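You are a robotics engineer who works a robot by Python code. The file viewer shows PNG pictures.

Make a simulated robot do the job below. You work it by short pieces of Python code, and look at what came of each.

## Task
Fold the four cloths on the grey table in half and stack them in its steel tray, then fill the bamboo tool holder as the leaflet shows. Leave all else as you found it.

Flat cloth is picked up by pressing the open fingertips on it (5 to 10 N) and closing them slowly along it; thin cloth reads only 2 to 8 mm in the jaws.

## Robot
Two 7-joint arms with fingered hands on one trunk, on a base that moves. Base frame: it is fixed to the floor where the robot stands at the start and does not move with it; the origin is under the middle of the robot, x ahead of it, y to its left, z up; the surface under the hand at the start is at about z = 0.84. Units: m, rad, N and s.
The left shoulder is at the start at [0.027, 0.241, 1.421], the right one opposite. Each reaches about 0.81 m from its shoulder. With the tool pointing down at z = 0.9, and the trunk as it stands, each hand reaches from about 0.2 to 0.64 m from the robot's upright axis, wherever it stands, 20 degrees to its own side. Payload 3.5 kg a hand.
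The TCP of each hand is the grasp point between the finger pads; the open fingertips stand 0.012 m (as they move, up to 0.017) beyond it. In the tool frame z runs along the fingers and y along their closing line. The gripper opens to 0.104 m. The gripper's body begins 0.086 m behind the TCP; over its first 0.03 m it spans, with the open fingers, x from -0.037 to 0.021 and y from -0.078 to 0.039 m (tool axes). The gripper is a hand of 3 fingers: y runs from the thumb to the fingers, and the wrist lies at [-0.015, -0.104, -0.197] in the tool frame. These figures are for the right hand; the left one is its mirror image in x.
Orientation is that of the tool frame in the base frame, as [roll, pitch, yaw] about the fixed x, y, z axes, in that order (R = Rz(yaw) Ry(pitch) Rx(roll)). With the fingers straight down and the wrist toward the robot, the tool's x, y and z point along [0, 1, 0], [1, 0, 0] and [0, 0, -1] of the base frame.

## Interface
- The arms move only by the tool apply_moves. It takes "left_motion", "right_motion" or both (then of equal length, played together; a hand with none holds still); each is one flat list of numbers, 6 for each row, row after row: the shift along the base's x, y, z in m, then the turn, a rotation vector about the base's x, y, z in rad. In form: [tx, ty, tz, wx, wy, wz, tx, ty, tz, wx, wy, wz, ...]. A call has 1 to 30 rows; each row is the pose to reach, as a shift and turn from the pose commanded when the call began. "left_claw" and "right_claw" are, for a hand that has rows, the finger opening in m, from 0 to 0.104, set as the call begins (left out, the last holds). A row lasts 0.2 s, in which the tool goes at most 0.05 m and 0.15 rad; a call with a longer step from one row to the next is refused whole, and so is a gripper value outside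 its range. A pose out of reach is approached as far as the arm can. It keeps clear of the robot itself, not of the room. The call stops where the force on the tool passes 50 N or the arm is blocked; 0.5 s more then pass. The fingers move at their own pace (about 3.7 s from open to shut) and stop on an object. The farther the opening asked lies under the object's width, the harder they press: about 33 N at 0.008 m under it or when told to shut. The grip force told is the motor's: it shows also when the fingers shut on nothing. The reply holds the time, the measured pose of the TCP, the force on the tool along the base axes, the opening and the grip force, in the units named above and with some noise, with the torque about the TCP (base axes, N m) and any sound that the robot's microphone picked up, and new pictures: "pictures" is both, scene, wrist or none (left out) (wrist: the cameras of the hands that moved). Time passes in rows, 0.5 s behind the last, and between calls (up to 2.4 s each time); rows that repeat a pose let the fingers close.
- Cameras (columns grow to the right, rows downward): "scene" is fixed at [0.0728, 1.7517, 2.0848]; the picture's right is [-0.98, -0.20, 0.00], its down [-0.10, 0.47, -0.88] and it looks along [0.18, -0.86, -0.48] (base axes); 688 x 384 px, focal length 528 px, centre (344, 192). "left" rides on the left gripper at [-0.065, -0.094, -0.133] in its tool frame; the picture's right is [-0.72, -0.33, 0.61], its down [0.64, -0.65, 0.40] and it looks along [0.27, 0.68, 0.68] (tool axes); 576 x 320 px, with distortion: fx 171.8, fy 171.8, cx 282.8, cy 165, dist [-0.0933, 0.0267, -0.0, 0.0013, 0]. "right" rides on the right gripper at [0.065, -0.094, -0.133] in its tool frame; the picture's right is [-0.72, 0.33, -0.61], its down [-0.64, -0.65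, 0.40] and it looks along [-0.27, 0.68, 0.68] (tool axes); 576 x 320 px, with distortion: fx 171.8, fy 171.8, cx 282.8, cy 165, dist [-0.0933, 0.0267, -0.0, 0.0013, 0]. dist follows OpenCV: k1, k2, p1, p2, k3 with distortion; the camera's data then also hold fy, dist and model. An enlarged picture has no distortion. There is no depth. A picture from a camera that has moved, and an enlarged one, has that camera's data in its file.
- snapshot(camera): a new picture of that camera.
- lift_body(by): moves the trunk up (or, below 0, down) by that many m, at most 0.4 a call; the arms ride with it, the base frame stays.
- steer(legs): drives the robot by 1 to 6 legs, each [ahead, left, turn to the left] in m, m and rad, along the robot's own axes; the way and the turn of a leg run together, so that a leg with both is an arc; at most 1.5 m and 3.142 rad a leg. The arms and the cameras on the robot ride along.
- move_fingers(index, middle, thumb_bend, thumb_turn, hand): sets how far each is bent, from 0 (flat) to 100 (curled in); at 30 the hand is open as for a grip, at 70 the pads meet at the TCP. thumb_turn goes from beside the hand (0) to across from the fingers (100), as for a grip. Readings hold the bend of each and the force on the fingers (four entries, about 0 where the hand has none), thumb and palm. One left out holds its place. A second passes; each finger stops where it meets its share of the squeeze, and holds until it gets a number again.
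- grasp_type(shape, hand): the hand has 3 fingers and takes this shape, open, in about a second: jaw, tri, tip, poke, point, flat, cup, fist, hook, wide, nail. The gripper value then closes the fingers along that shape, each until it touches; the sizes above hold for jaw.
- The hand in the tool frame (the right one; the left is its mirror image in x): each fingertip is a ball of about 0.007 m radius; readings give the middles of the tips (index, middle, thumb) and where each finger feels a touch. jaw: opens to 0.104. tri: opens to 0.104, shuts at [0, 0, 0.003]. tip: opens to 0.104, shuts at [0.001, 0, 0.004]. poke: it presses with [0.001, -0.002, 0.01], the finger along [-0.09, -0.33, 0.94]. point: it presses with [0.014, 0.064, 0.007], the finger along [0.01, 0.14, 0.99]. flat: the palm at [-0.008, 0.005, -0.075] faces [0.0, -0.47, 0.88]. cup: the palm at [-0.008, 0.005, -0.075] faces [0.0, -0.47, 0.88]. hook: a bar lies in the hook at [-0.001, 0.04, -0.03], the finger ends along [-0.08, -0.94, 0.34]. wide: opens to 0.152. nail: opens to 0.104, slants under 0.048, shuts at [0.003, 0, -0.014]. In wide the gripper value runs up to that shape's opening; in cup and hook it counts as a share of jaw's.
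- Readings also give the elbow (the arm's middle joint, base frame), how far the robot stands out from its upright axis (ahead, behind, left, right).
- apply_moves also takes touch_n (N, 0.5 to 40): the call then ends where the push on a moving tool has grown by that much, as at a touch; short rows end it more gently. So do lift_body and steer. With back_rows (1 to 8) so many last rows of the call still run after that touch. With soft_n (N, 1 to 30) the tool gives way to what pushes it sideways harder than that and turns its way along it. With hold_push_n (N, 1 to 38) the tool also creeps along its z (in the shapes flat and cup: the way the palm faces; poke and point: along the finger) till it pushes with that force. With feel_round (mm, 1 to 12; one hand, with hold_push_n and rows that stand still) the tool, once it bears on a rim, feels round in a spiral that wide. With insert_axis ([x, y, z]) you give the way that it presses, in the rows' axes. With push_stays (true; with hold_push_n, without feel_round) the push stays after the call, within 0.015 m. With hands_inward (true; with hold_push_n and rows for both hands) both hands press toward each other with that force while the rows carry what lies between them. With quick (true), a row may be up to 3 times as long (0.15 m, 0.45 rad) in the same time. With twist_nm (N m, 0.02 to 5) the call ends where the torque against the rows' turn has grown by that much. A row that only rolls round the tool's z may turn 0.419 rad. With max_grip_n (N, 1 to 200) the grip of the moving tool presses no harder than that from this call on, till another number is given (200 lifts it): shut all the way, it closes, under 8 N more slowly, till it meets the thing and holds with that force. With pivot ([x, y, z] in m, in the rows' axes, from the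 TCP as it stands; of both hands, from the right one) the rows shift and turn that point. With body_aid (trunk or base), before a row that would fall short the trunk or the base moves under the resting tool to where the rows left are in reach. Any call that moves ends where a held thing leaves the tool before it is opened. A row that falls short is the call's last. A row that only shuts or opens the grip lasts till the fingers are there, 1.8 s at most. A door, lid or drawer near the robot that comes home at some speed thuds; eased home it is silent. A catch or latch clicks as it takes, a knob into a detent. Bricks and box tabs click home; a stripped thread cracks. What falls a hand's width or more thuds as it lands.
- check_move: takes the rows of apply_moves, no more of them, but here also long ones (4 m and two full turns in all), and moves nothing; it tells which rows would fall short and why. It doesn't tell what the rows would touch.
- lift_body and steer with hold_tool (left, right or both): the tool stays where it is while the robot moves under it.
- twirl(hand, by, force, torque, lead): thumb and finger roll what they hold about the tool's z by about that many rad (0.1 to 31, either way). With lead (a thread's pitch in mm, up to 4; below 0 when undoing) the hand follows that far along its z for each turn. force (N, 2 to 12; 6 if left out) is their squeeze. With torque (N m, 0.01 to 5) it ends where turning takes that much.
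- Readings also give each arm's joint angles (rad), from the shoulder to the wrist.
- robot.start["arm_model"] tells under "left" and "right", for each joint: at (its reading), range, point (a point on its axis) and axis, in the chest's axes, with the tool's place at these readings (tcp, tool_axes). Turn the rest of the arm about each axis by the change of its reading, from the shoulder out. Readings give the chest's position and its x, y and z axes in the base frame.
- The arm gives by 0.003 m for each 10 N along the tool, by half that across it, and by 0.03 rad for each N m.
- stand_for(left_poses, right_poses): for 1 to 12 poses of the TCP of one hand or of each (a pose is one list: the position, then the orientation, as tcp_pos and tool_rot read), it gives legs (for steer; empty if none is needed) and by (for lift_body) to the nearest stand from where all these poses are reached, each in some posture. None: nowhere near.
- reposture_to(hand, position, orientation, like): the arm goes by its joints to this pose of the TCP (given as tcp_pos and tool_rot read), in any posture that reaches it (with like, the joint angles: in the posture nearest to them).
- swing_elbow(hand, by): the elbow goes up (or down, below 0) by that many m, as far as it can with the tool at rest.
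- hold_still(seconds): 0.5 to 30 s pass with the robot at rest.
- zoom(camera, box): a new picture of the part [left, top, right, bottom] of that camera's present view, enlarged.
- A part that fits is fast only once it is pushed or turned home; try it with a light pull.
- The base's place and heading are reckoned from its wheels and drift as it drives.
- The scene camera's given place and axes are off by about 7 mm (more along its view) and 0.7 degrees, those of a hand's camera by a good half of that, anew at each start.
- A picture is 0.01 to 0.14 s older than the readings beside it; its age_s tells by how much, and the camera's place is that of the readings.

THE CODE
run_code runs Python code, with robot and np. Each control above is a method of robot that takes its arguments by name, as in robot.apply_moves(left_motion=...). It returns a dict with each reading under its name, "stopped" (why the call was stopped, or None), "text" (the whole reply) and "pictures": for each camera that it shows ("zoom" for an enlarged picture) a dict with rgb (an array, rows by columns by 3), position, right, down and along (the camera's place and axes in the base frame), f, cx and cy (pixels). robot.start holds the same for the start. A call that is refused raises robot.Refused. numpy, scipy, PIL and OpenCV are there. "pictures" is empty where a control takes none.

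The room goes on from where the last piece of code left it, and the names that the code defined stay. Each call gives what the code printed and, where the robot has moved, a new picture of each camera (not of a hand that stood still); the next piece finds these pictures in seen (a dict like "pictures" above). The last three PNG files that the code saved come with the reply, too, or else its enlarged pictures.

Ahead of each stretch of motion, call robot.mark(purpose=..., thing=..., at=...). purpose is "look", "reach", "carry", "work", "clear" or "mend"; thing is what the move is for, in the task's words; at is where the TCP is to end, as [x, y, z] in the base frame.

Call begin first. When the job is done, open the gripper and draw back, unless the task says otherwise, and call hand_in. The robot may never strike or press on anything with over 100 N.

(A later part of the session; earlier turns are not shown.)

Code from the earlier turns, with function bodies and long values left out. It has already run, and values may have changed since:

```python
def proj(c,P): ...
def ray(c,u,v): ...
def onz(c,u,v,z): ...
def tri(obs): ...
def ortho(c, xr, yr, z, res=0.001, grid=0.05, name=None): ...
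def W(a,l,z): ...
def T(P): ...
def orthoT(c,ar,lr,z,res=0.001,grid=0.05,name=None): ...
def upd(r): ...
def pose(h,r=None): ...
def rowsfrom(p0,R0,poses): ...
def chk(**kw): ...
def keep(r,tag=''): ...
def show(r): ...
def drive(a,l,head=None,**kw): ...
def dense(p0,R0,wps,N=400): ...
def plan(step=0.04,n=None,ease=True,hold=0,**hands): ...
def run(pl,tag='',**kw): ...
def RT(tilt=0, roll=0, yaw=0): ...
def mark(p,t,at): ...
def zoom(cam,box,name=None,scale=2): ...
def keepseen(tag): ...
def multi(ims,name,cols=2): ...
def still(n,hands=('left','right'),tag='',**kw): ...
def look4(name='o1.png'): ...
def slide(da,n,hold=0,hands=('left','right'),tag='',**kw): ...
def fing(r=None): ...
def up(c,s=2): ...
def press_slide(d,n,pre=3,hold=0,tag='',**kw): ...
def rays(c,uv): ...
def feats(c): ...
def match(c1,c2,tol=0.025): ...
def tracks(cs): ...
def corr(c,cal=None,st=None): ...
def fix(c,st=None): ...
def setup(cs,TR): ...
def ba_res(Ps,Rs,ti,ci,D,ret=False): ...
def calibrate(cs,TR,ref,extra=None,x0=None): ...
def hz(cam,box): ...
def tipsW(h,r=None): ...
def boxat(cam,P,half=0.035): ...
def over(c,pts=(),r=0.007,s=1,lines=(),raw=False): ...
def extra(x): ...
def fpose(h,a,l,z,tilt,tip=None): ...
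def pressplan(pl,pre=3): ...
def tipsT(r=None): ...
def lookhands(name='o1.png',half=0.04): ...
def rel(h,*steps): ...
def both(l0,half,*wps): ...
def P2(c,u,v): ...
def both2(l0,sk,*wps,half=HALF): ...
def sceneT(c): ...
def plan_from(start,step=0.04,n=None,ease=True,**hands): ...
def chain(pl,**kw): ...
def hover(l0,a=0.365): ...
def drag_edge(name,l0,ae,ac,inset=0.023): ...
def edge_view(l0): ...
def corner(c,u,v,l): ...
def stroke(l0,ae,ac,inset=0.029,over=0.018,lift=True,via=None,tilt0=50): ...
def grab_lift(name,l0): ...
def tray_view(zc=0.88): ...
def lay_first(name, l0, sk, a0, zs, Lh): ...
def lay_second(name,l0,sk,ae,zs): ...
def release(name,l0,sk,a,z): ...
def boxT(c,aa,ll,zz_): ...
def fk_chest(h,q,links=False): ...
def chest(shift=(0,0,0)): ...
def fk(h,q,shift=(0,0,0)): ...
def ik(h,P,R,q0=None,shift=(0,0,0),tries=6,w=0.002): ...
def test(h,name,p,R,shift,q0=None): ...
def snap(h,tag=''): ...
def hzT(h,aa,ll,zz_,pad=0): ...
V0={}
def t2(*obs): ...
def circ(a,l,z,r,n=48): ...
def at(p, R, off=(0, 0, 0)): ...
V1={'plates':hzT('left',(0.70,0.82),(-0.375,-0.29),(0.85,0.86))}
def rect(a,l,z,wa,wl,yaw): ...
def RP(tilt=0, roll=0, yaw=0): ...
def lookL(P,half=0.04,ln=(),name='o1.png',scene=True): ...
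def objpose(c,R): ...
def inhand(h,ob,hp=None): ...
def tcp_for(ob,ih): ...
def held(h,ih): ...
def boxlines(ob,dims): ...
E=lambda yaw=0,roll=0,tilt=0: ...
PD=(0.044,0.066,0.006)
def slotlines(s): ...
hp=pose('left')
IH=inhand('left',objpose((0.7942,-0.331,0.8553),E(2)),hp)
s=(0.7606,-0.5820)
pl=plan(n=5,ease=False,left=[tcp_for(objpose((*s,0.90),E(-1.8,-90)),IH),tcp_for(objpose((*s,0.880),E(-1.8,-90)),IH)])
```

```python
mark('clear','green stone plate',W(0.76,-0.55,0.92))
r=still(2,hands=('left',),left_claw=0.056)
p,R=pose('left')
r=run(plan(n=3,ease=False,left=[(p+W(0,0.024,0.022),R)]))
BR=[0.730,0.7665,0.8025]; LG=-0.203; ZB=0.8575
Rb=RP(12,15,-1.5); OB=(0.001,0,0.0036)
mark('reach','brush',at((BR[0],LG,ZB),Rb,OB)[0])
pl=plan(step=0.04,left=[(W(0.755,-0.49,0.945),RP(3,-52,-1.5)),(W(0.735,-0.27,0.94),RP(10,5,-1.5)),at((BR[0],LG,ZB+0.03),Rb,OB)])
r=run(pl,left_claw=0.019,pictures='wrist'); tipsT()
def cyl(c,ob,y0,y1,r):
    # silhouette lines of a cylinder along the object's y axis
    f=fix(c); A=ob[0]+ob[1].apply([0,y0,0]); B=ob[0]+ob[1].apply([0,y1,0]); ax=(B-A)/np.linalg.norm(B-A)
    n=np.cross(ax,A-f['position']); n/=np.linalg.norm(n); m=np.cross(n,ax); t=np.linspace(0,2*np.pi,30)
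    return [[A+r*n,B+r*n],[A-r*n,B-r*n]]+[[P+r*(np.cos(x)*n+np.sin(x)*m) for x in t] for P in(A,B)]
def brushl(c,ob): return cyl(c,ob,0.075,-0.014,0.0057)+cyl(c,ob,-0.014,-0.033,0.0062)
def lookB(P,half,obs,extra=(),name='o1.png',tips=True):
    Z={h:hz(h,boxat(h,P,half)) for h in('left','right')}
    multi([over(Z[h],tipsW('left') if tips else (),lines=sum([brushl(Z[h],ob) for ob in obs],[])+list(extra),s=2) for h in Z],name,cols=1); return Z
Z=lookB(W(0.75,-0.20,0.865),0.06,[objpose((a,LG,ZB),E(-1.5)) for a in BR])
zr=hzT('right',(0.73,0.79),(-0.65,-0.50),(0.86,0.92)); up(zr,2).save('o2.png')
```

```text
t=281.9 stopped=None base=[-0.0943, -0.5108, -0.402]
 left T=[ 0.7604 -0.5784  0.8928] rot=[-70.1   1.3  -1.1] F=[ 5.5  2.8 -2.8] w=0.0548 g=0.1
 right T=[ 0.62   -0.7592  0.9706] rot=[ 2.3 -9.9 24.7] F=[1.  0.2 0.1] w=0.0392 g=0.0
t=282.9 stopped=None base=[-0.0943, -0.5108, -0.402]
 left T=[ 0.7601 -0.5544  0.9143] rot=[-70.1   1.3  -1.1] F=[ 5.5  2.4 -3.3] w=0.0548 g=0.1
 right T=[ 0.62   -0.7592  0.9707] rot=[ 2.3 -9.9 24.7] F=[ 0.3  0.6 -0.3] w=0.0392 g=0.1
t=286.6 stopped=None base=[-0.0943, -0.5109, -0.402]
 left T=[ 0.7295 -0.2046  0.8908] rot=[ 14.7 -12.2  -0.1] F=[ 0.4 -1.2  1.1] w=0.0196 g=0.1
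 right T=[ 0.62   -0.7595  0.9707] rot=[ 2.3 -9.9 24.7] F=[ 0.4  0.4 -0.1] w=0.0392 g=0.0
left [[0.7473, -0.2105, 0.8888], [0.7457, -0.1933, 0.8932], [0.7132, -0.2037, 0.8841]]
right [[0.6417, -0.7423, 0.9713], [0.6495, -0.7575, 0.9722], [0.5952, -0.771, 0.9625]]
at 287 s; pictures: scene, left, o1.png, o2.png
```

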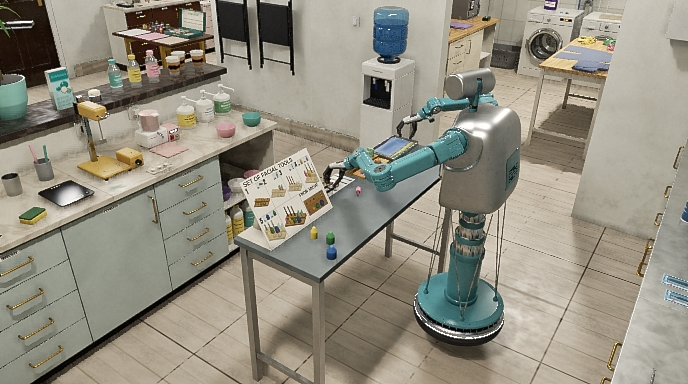

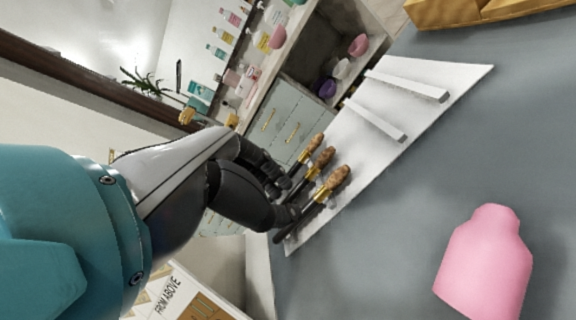

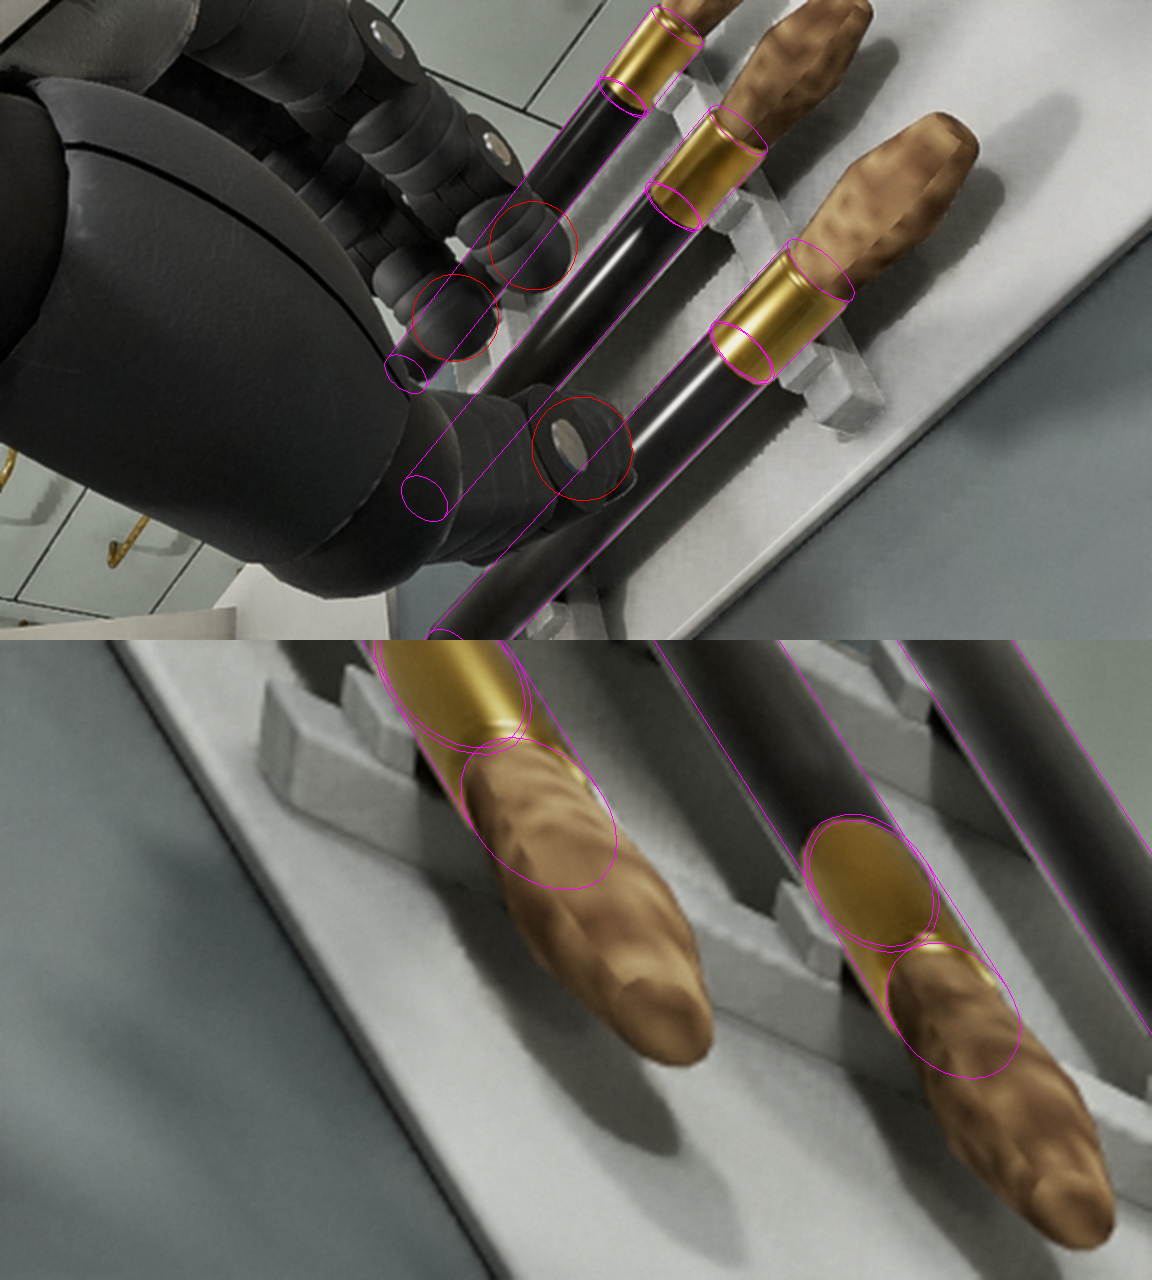

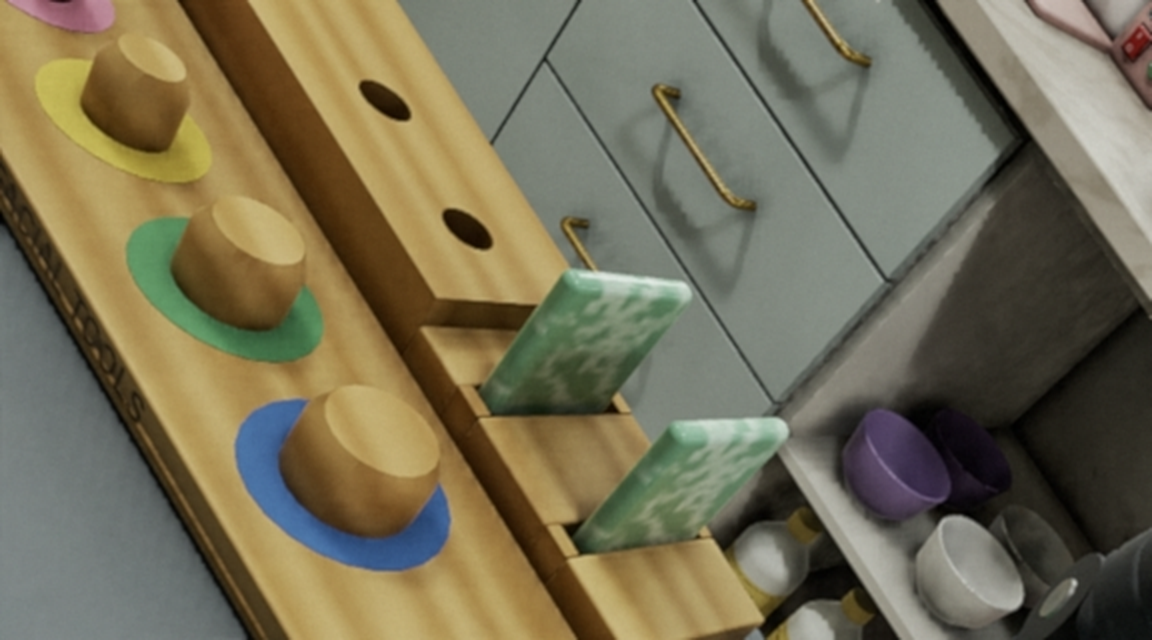

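```python
def pick_brush(a,R,lg=LG):
    g=at((a,lg,ZB),R,OB)
    r=run(plan(n=4,ease=False,left=[(g[0]+W(0,0,0.014),R),g])); tipsT()
    r=still(2,hands=('left',),left_claw=0.0,max_grip_n=10); tipsT(); fing()
    hp=pose('left'); ih=inhand('left',objpose((a,LG,ZB),E(-1.5)),hp)
    if 0.004<r['left_width']<0.014 and r['stopped'] is None:
        r=run({'left':rel('left',(0,0,0.005),(0,0,0.016),(0,-0.003,0.034))},pictures='wrist'); fing()
    return ih,hp
IH,hp=pick_brush(BR[0],Rb)
Z=lookB(pose('left')[0]+W(0,0.01,0),0.07,[held('left',IH)])
multi([orthoT(fix(c),(0.745,0.775),(-0.545,-0.425),0.8763,0.0001,0.005) for c in (V0['Lholes'],V0['Rholes'])],'o2.png',cols=1)
```

```text
t=287.8 stopped=None base=[-0.0943, -0.5109, -0.402]
 left T=[ 0.7294 -0.2051  0.8609] rot=[ 14.7 -12.1  -0. ] F=[-0.  -0.7  1.1] w=0.0196 g=0.1
 right T=[ 0.62   -0.7592  0.9707] rot=[ 2.3 -9.9 24.7] F=[0.4 0.4 0. ] w=0.0392 g=0.1
left [[0.7472, -0.211, 0.8589], [0.7456, -0.1938, 0.8633], [0.7131, -0.2043, 0.8542]]
right [[0.6417, -0.7421, 0.9713], [0.6496, -0.7573, 0.9722], [0.5952, -0.7707, 0.9625]]
t=289.1 stopped=None base=[-0.0943, -0.5108, -0.402]
 left T=[ 0.7294 -0.2052  0.8607] rot=[ 14.7 -12.1  -0. ] F=[ 0.  -0.5  1.3] w=0.0089 g=9.4
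 right T=[ 0.62   -0.7592  0.9707] rot=[ 2.3 -9.9 24.7] F=[ 0.4  0.2 -0.5] w=0.0392 g=0.0
left [[0.7396, -0.2102, 0.8575], [0.7408, -0.1933, 0.8627], [0.7182, -0.2039, 0.8556]]
right [[0.6417, -0.7421, 0.9713], [0.6496, -0.7573, 0.9722], [0.5952, -0.7707, 0.9625]]
{'left_moment': [0.11, 0.08, 0.01], 'left_finger forces': [5.5, 3.6, 0.0, 0.0, 8.6, 0.0], 'left_fingertips': [[-0.006, 0.0095, 0.0039], [0.0117, 0.0113, 0.0035], [0.0002, -0.012, 0.0028]], 'left_touch': [[-0.0068, 0.0054, 0.0016], [0.0113, 0.0052, 0.0046], [-0.0004, -0.0068, 0.0022]], 'left_joint angles': [1.077, 0.836, -1.248, 1.642, 0.298, -1.061, 0.97], 'right_moment': [0.01, 0.0, -0.01], 'right_finger forces': [0.0, 0.0, 0.0, 0.0, 0.1, 0.1], 'right_fingertips': [[0.0065, 0.0266, 0.0041], [-0.0106, 0.0275, 0.0034], [-0.0001, -0.0283, 0.0033]], 'right_joint angles': [1.274, 1.22, -1.26, 2.114, 0.974, -0.836, 0.6]}
t=290.2 stopped=None base=[-0.0943, -0.5109, -0.402]
 left T=[ 0.7294 -0.2082  0.8945] rot=[ 14.7 -12.   -0. ] F=[ 0.2 -1.   0.1] w=0.0089 g=9.9
 right T=[ 0.62   -0.7592  0.9707] rot=[ 2.3 -9.9 24.7] F=[ 0.4  0.4 -0.2] w=0.0392 g=0.0
{'left_moment': [0.13, 0.0, 0.03], 'left_finger forces': [5.7, 3.4, 0.1, 0.1, 8.8, 0.0], 'left_fingertips': [[-0.006, 0.0095, 0.0039], [0.0117, 0.0113, 0.0035], [0.0002, -0.012, 0.0028]], 'left_touch': [[-0.0056, 0.0053, 0.0014], [0.0115, 0.0058, 0.0053], [-0.0008, -0.0071, 0.0014]], 'left_joint angles': [1.124, 0.853, -1.218, 1.703, 0.361, -1.133, 0.927], 'right_moment': [-0.02, 0.04, -0.02], 'right_finger forces': [0.0, 0.0, 0.0, 0.0, 0.0, 0.0], 'right_fingertips': [[0.0065, 0.0266, 0.0041], [-0.0106, 0.0275, 0.0034], [-0.0001, -0.0283, 0.0033]], 'right_joint angles': [1.274, 1.22, -1.26, 2.114, 0.974, -0.836, 0.6]}
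at 290 s; pictures: scene, left, o1.png, o2.png
```

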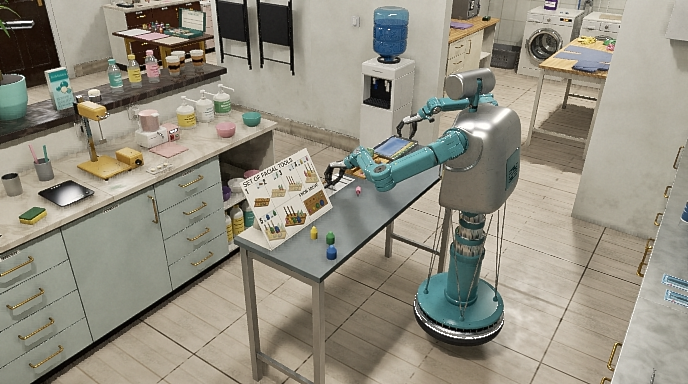

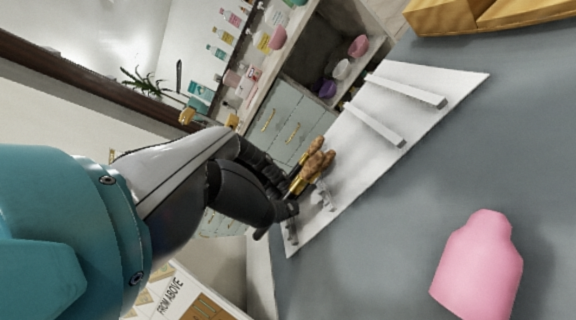

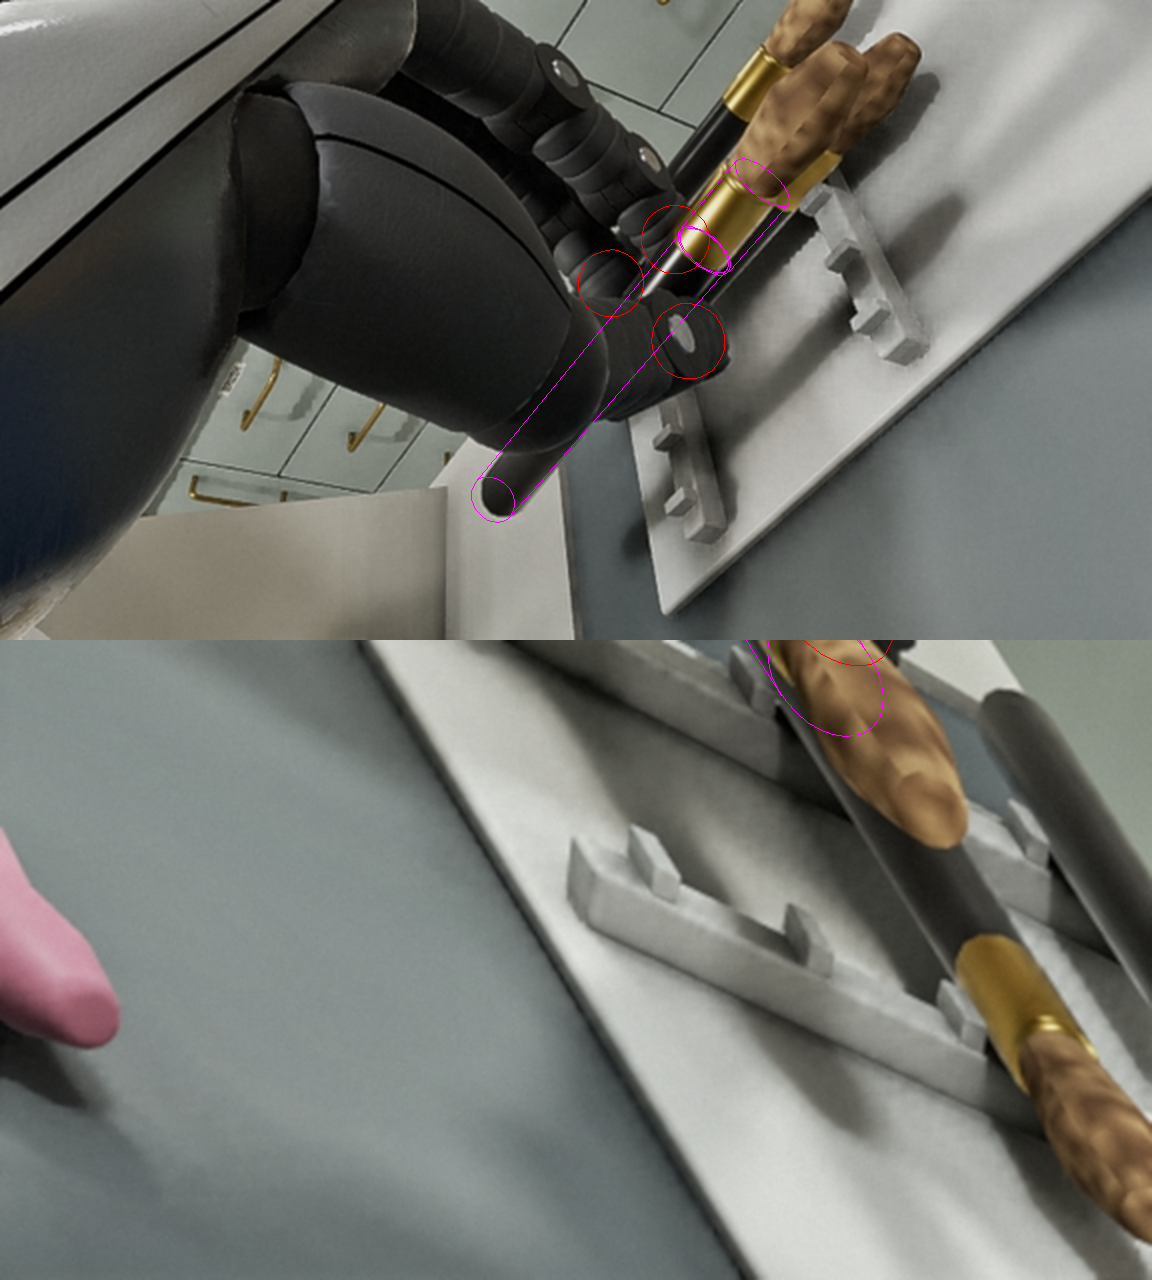

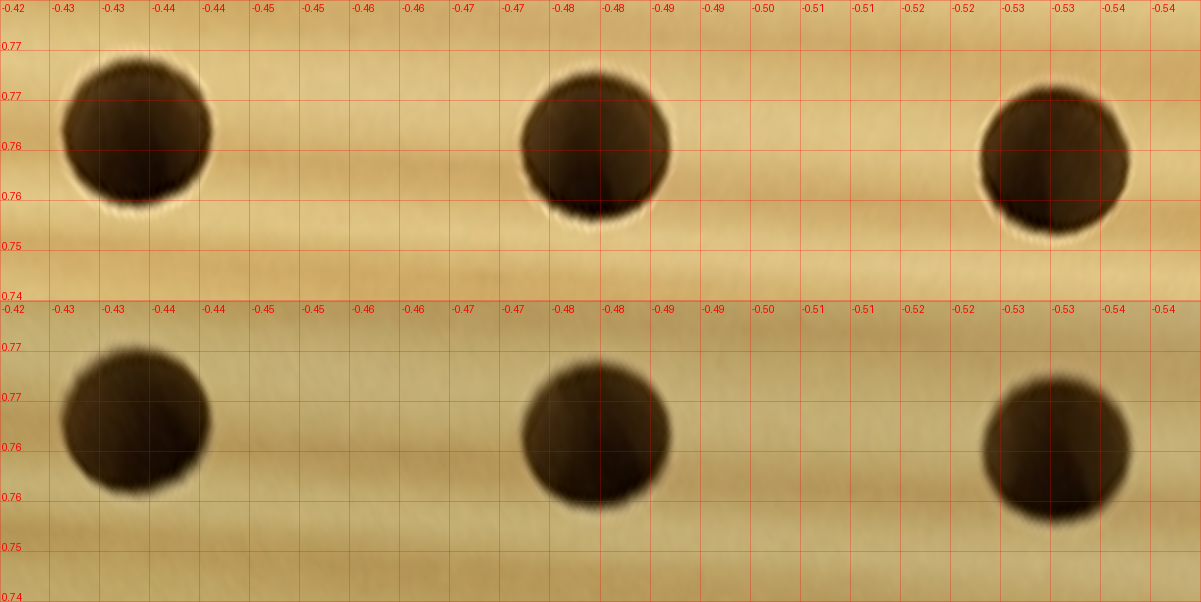

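```python
HOLE=[(0.7624,-0.4387),(0.761,-0.4847),(0.7596,-0.5306)]
def carry_brush(hole,IH,yaw=8):
    mark('carry','brush',tcp_for(objpose((*hole,0.921),E(yaw,-90)),IH)[0])
    c=T(held('left',IH)[0])
    pl=plan(step=0.033,left=[tcp_for(objpose((c[0]*0.75+hole[0]*0.25,-0.25,0.95),E(0,-22)),IH),tcp_for(objpose((hole[0]-0.002,(hole[1]-0.25)/2-0.03,0.985),E(yaw*0.7,-70)),IH),tcp_for(objpose((hole[0],hole[1]+0.008,0.978),E(yaw,-90)),IH),tcp_for(objpose((*hole,0.962),E(yaw,-90)),IH)])
    r=run(pl,pictures='wrist'); fing(); print(T(held('left',IH)[0]))
    return look_brush(hole,IH)
def look_brush(hole,IH):
    ob=held('left',IH); ex=[circ(*hole,0.8763,0.0075)]
    Z={'left':hz('left',boxat('left',W(*hole,0.915),0.075)),'right':hz('right',boxat('right',W(*hole,0.94),0.075)),'l2':hz('left',boxat('left',W(*hole,0.885),0.025)),'r2':hz('right',boxat('right',W(*hole,0.885),0.025))}
    multi([over(Z[h],lines=brushl(Z[h],ob)+ex,s=2) for h in ('left','right')],'o1.png',cols=1)
    multi([over(Z[h],lines=brushl(Z[h],ob)+ex,s=2) for h in ('l2','r2')],'o2.png',cols=1); return Z
Z=carry_brush(HOLE[2],IH)
```

```text
t=294.3 stopped=None base=[-0.0943, -0.5108, -0.402]
 left T=[ 0.7587 -0.5276  0.9647] rot=[-74.1 -13.2  17.4] F=[ 6.8  2.8 -3.1] w=0.0089 g=10.6
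 right T=[ 0.62   -0.7591  0.9707] rot=[ 2.3 -9.9 24.7] F=[-0.6  0.7 -0.1] w=0.0392 g=0.0
{'left_moment': [-0.41, -0.06, -0.9], 'left_finger forces': [6.1, 3.2, 0.1, 0.0, 9.0, 0.1], 'left_fingertips': [[-0.006, 0.0095, 0.0039], [0.0117, 0.0113, 0.0035], [-0.0013, -0.0123, 0.0027]], 'left_touch': [[-0.005, 0.0043, 0.0019], [0.0111, 0.0053, 0.0048], [0.0, -0.007, 0.0008]], 'left_joint angles': [0.735, 0.241, -0.728, 1.473, 0.244, -0.449, 1.735], 'right_moment': [-0.1, -0.04, -0.1], 'right_finger forces': [0.0, 0.0, 0.0, 0.0, 0.0, 0.0], 'right_fingertips': [[0.0065, 0.0266, 0.0041], [-0.0106, 0.0275, 0.0034], [-0.0001, -0.0283, 0.0033]], 'right_joint angles': [1.274, 1.22, -1.26, 2.114, 0.974, -0.838, 0.6]}
[ 0.7597693  -0.53071487  0.96250191]
at 294 s; pictures: scene, left, o1.png, o2.png
```

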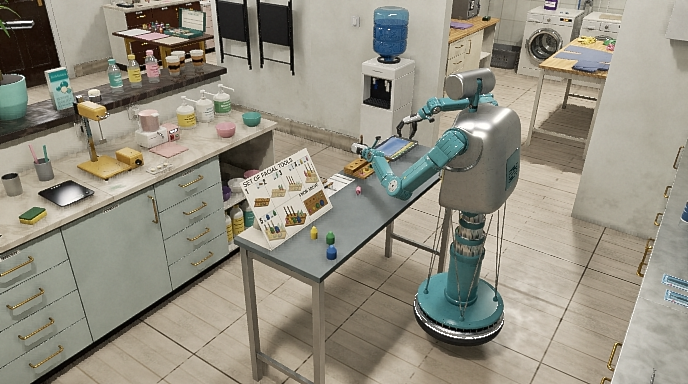

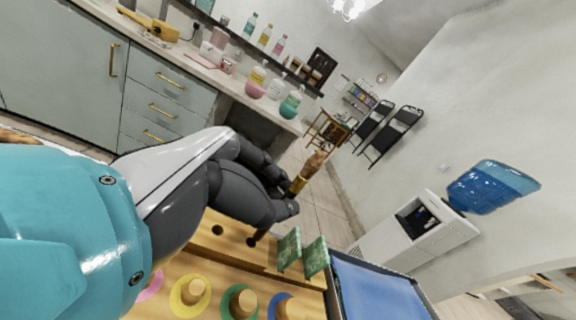

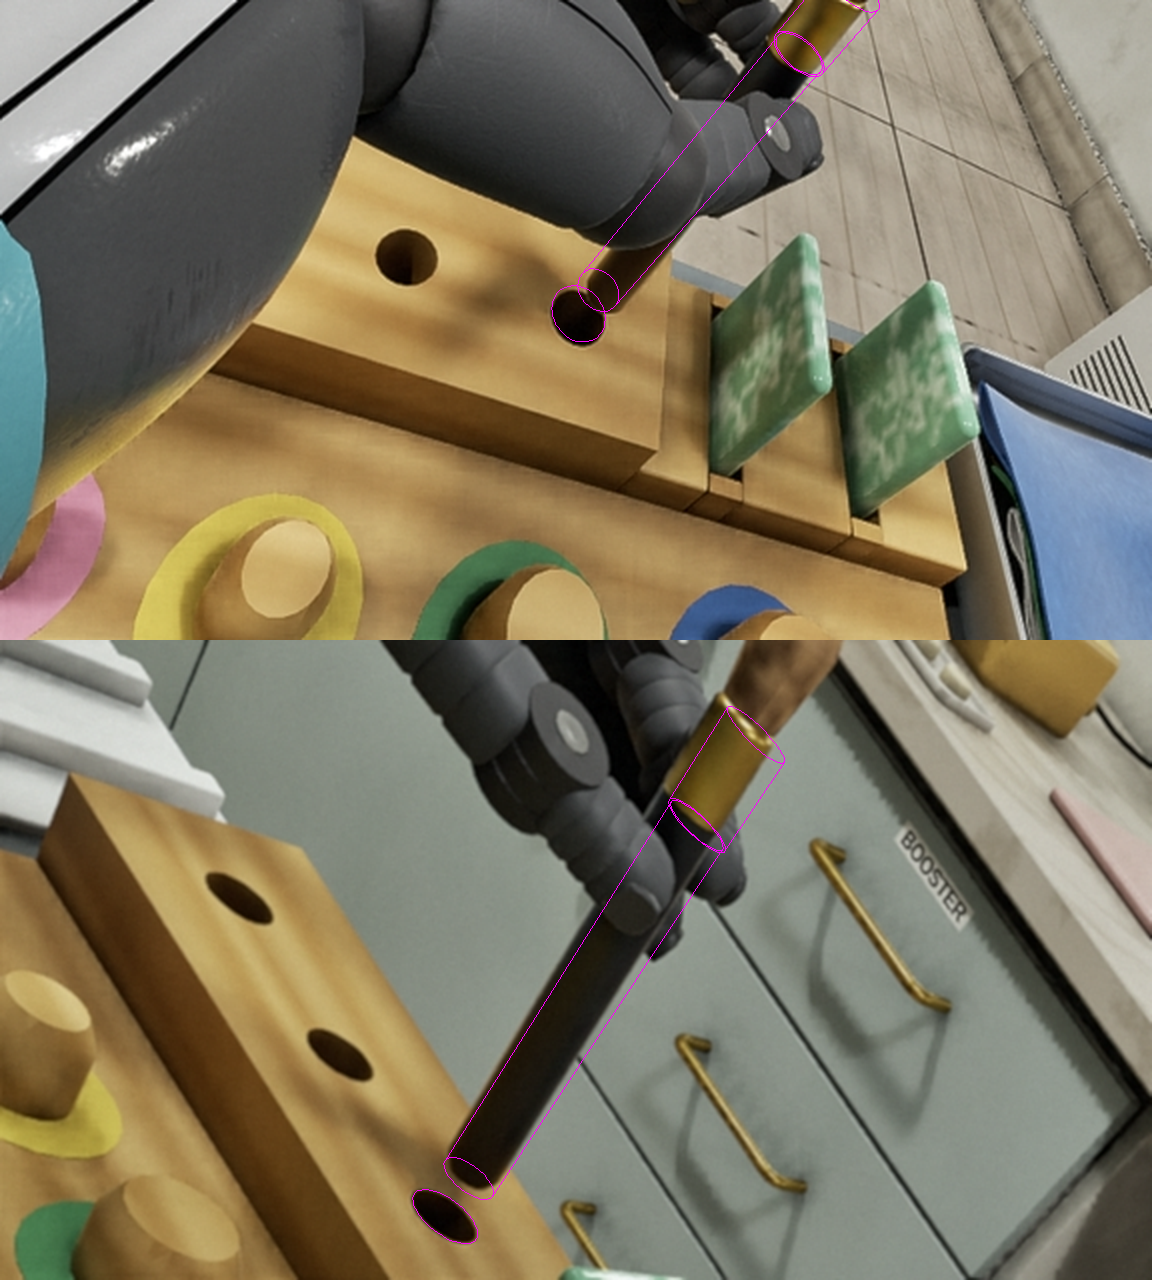

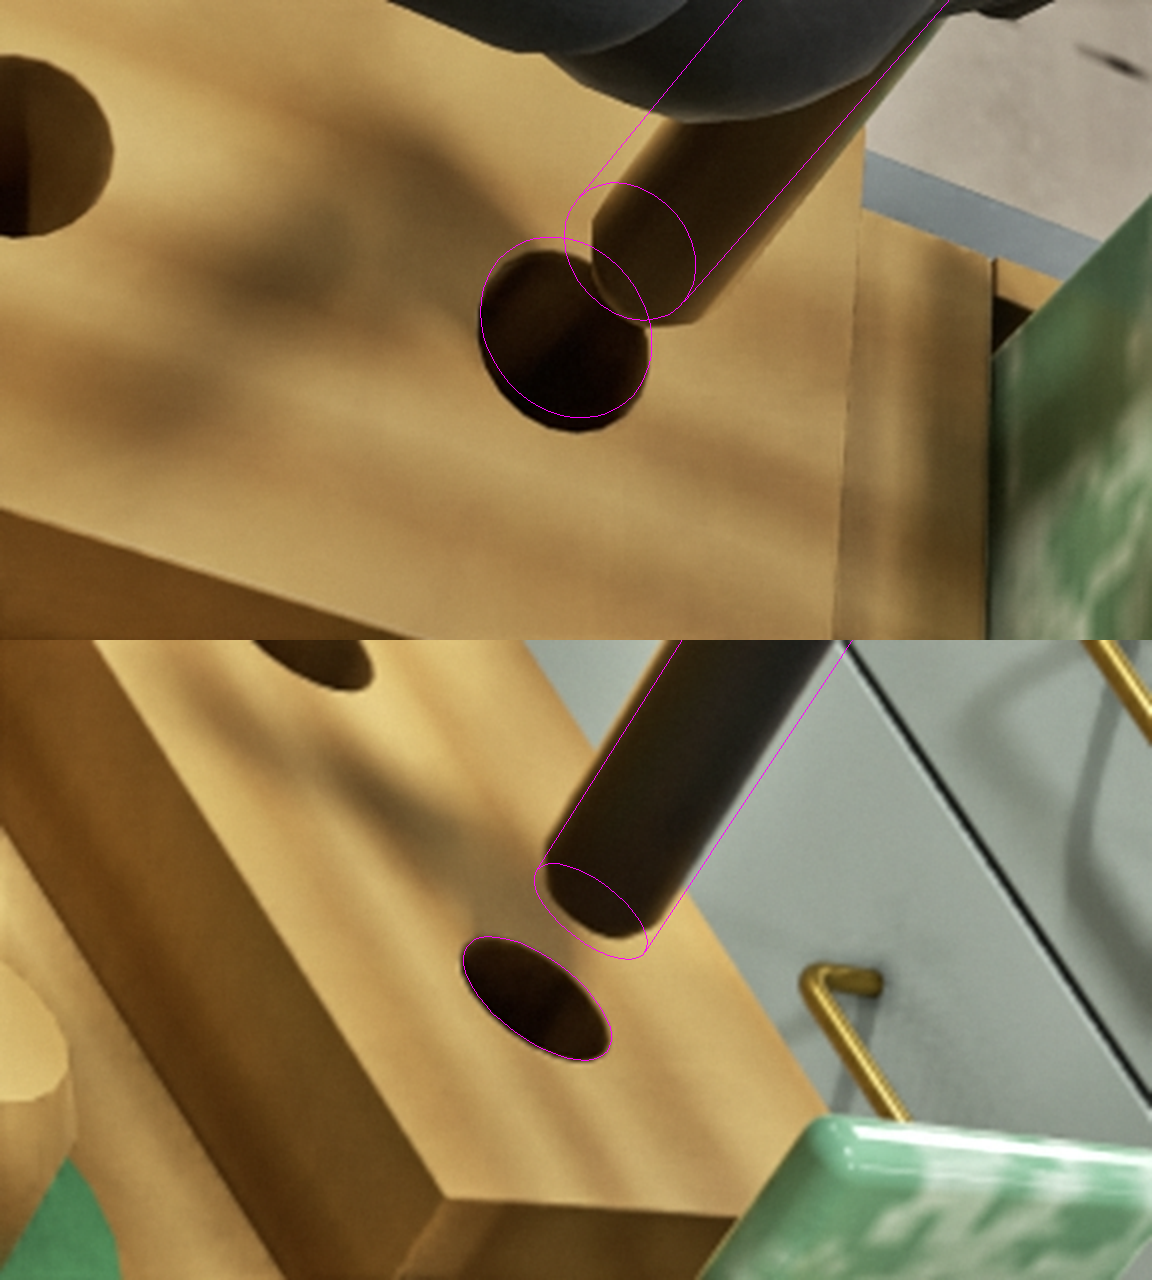

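```python
def insert_brush(hole,IH,d,yaw=8,zend=0.918):
    q=(hole[0]+d[0],hole[1]+d[1])
    pl=plan(n=1,ease=False,left=[tcp_for(objpose((*q,0.957),E(yaw,-90)),IH)])
    pl=chain(pl,n=5,ease=False,left=[tcp_for(objpose((*q,zend),E(yaw,-90)),IH)])
    r=run(pl,touch_n=3.5,pictures='wrist'); fing(); print(T(held('left',IH)[0]))
    return look_brush(hole,IH)
Z=insert_brush(HOLE[2],IH,(0.0015,0.0003))
```

```text
t=296.4 stopped=None base=[-0.0943, -0.5109, -0.402]
 left T=[ 0.76   -0.5269  0.9217] rot=[-74.6 -13.1  16.8] F=[ 6.6  2.2 -1.3] w=0.0089 g=10.0
 right T=[ 0.6199 -0.7593  0.9707] rot=[ 2.3 -9.9 24.7] F=[-0.3  1.  -0.4] w=0.0392 g=0.1
{'left_moment': [-0.38, -0.09, -0.79], 'left_finger forces': [6.1, 3.3, 0.0, 0.0, 9.1, 0.1], 'left_fingertips': [[-0.006, 0.0095, 0.0039], [0.0117, 0.0113, 0.0035], [-0.0013, -0.0123, 0.0027]], 'left_touch': [[-0.0064, 0.005, 0.0013], [0.0111, 0.0048, 0.0045], [-0.0009, -0.007, 0.0017]], 'left_joint angles': [0.705, 0.22, -0.744, 1.339, 0.248, -0.291, 1.7], 'right_moment': [-0.1, -0.02, -0.1], 'right_finger forces': [0.0, 0.0, 0.1, 0.1, 0.0, 0.0], 'right_fingertips': [[0.0065, 0.0266, 0.0041], [-0.0106, 0.0275, 0.0034], [-0.0001, -0.0283, 0.0033]], 'right_joint angles': [1.274, 1.22, -1.26, 2.114, 0.974, -0.838, 0.6]}
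[ 0.76106235 -0.52997925  0.91953088]
at 296 s; pictures: scene, left, o1.png, o2.png
```

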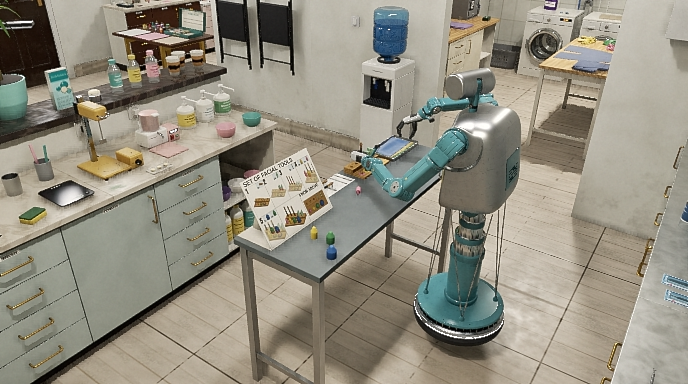

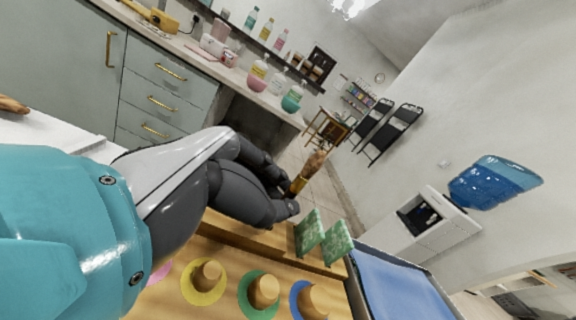

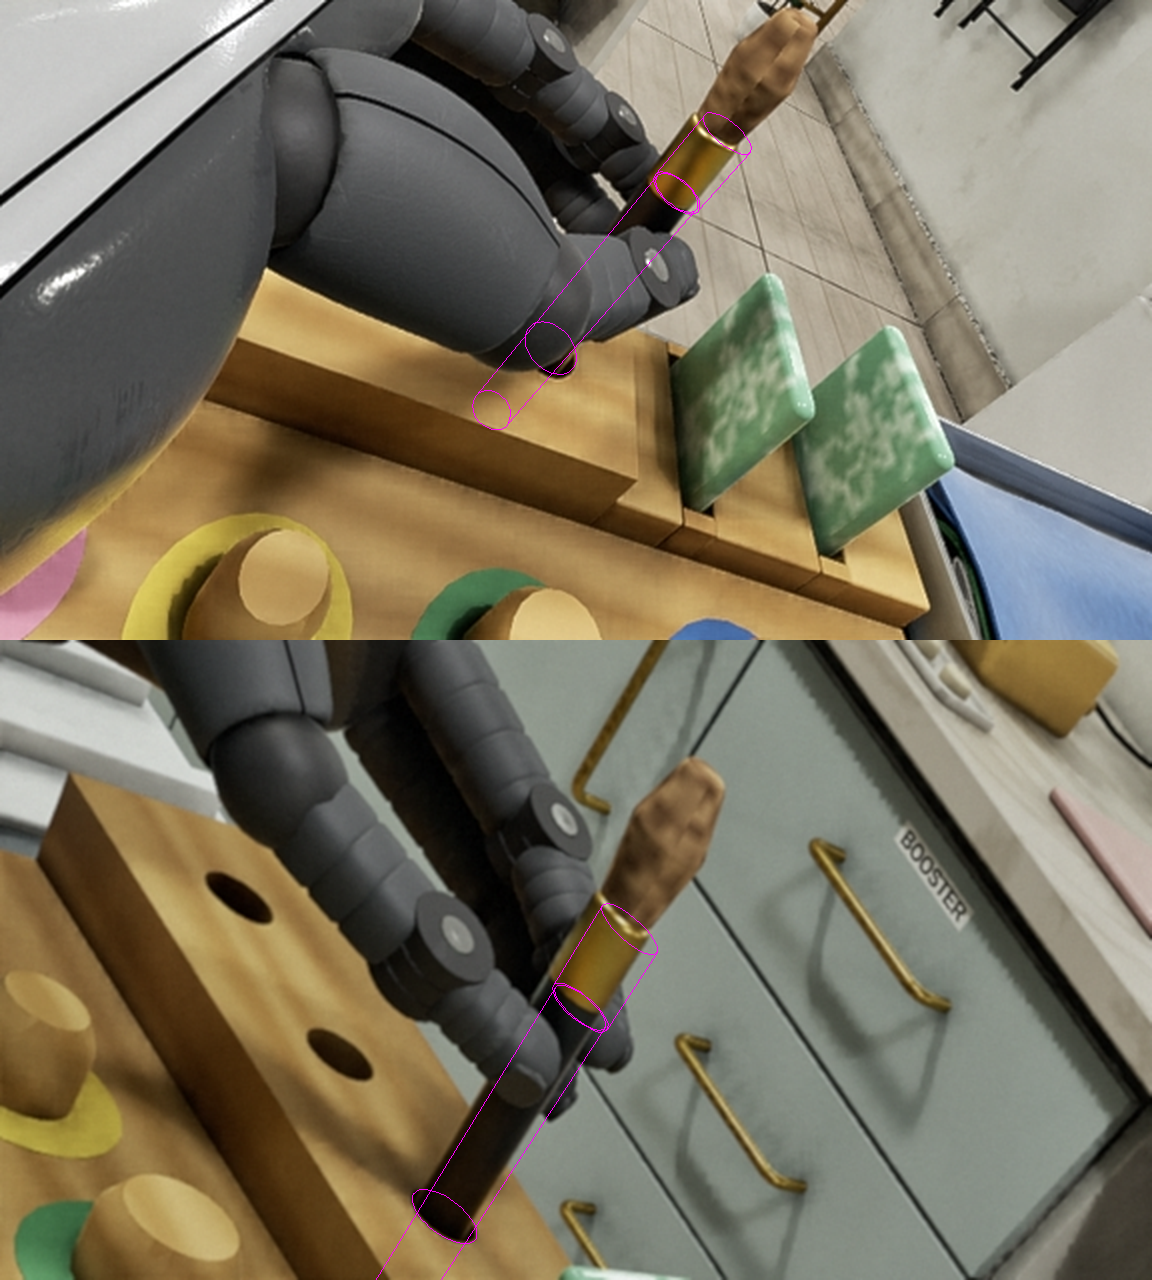

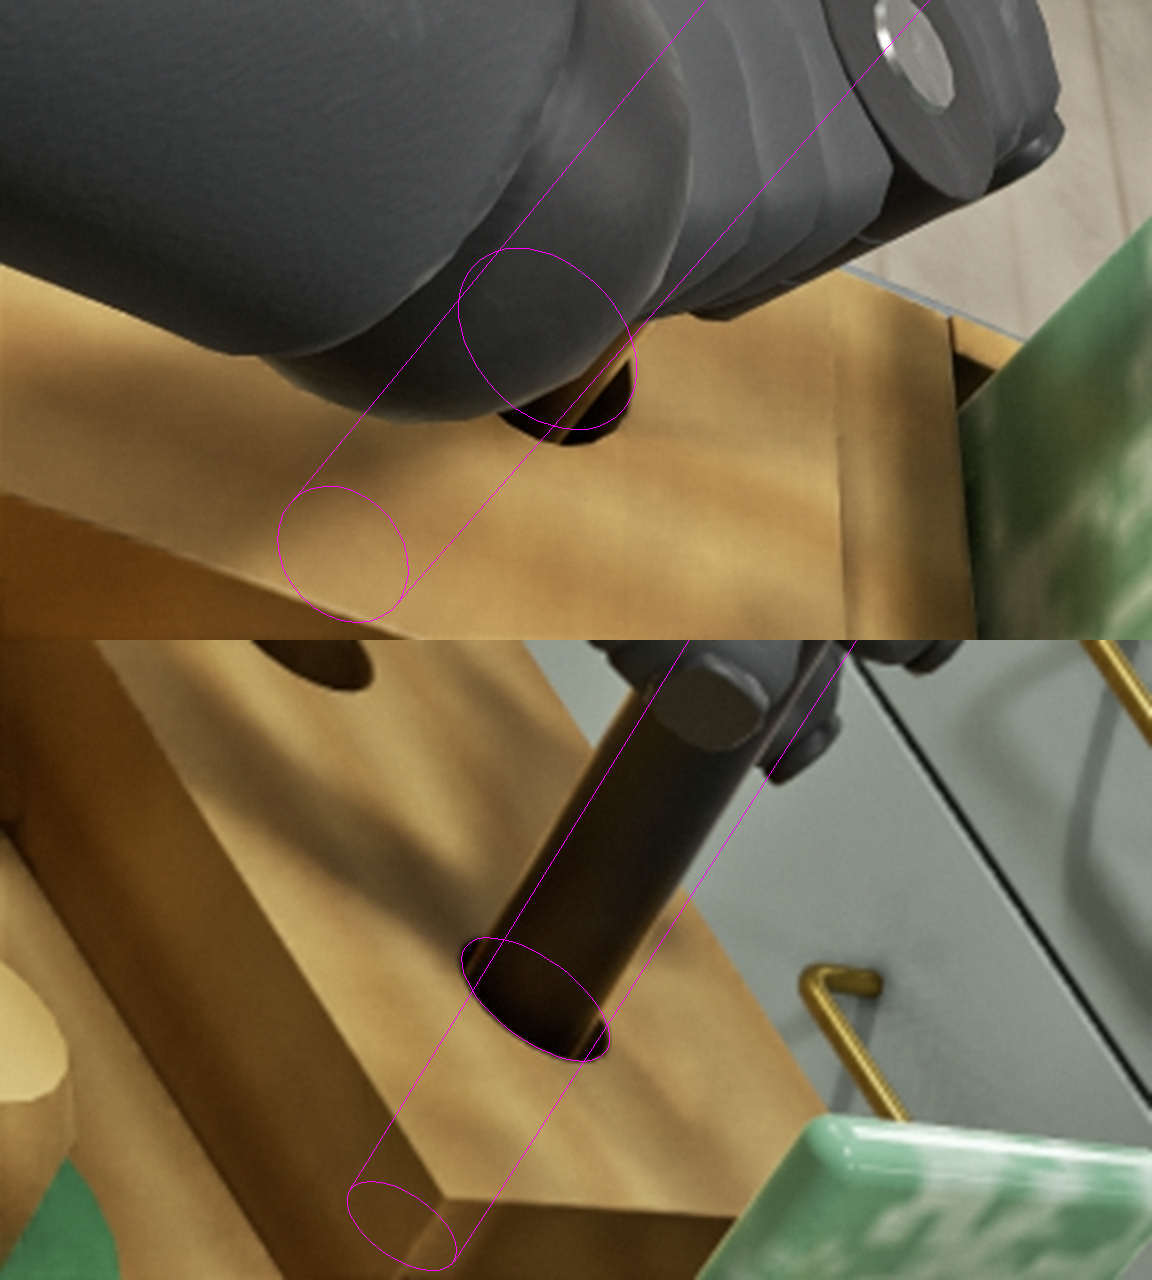

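```python
def leave_brush():
    p,R=pose('left'); q=p+R.apply([0,0,-0.035])
    mark('clear','brush',q)
    r=run({'left':[(p,R),(p,R),(p+R.apply([0,0,-0.008]),R),(p+R.apply([0,0,-0.02]),R),(q,R)]},left_claw=0.028)
def goto_brush(a):
    mark('reach','brush',at((a,LG,ZB),Rb,OB)[0])
    p,R=pose('left'); t=T(p)
    pl=plan(step=0.04,left=[(W(t[0]-0.004,t[1]+0.07,0.95),RP(4,-55,14)),(W(a-0.003,-0.255,0.935),RP(10,3,0)),at((a,LG,ZB+0.028),Rb,OB)])
    r=run(pl,left_claw=0.019,pictures='wrist'); tipsT()
    Z=lookB(W(a,-0.20,0.865),0.06,[objpose((x,LG,ZB),E(-1.5)) for x in BR if x>=a-0.001])
    zr=hzT('right',(0.73,0.79),(-0.65,-0.43),(0.86,0.99)); up(zr,2).save('o2.png'); return Z
leave_brush(); Z=goto_brush(BR[1])
```

```text
t=298.9 stopped=None base=[-0.0943, -0.5108, -0.402]
 left T=[ 0.7487 -0.4951  0.9291] rot=[-74.5 -13.   16.9] F=[ 6.8  2.1 -3.4] w=0.0278 g=0.1
 right T=[ 0.6199 -0.7594  0.9706] rot=[ 2.3 -9.9 24.7] F=[-0.5  0.8 -0.1] w=0.0392 g=0.1
t=302.8 stopped=None base=[-0.0943, -0.5109, -0.402]
 left T=[ 0.7655 -0.2049  0.8886] rot=[ 14.5 -12.3  -0.1] F=[ 0.2 -1.3  0.7] w=0.0196 g=0.0
 right T=[ 0.62   -0.7595  0.9707] rot=[ 2.3 -9.9 24.7] F=[-0.  -0.2 -0.4] w=0.0392 g=0.1
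left [[0.784, -0.2103, 0.8868], [0.782, -0.1939, 0.8908], [0.7494, -0.2043, 0.883]]
right [[0.6417, -0.7423, 0.9713], [0.6495, -0.7575, 0.9722], [0.5952, -0.771, 0.9625]]
at 303 s; pictures: scene, left, o1.png, o2.png
```

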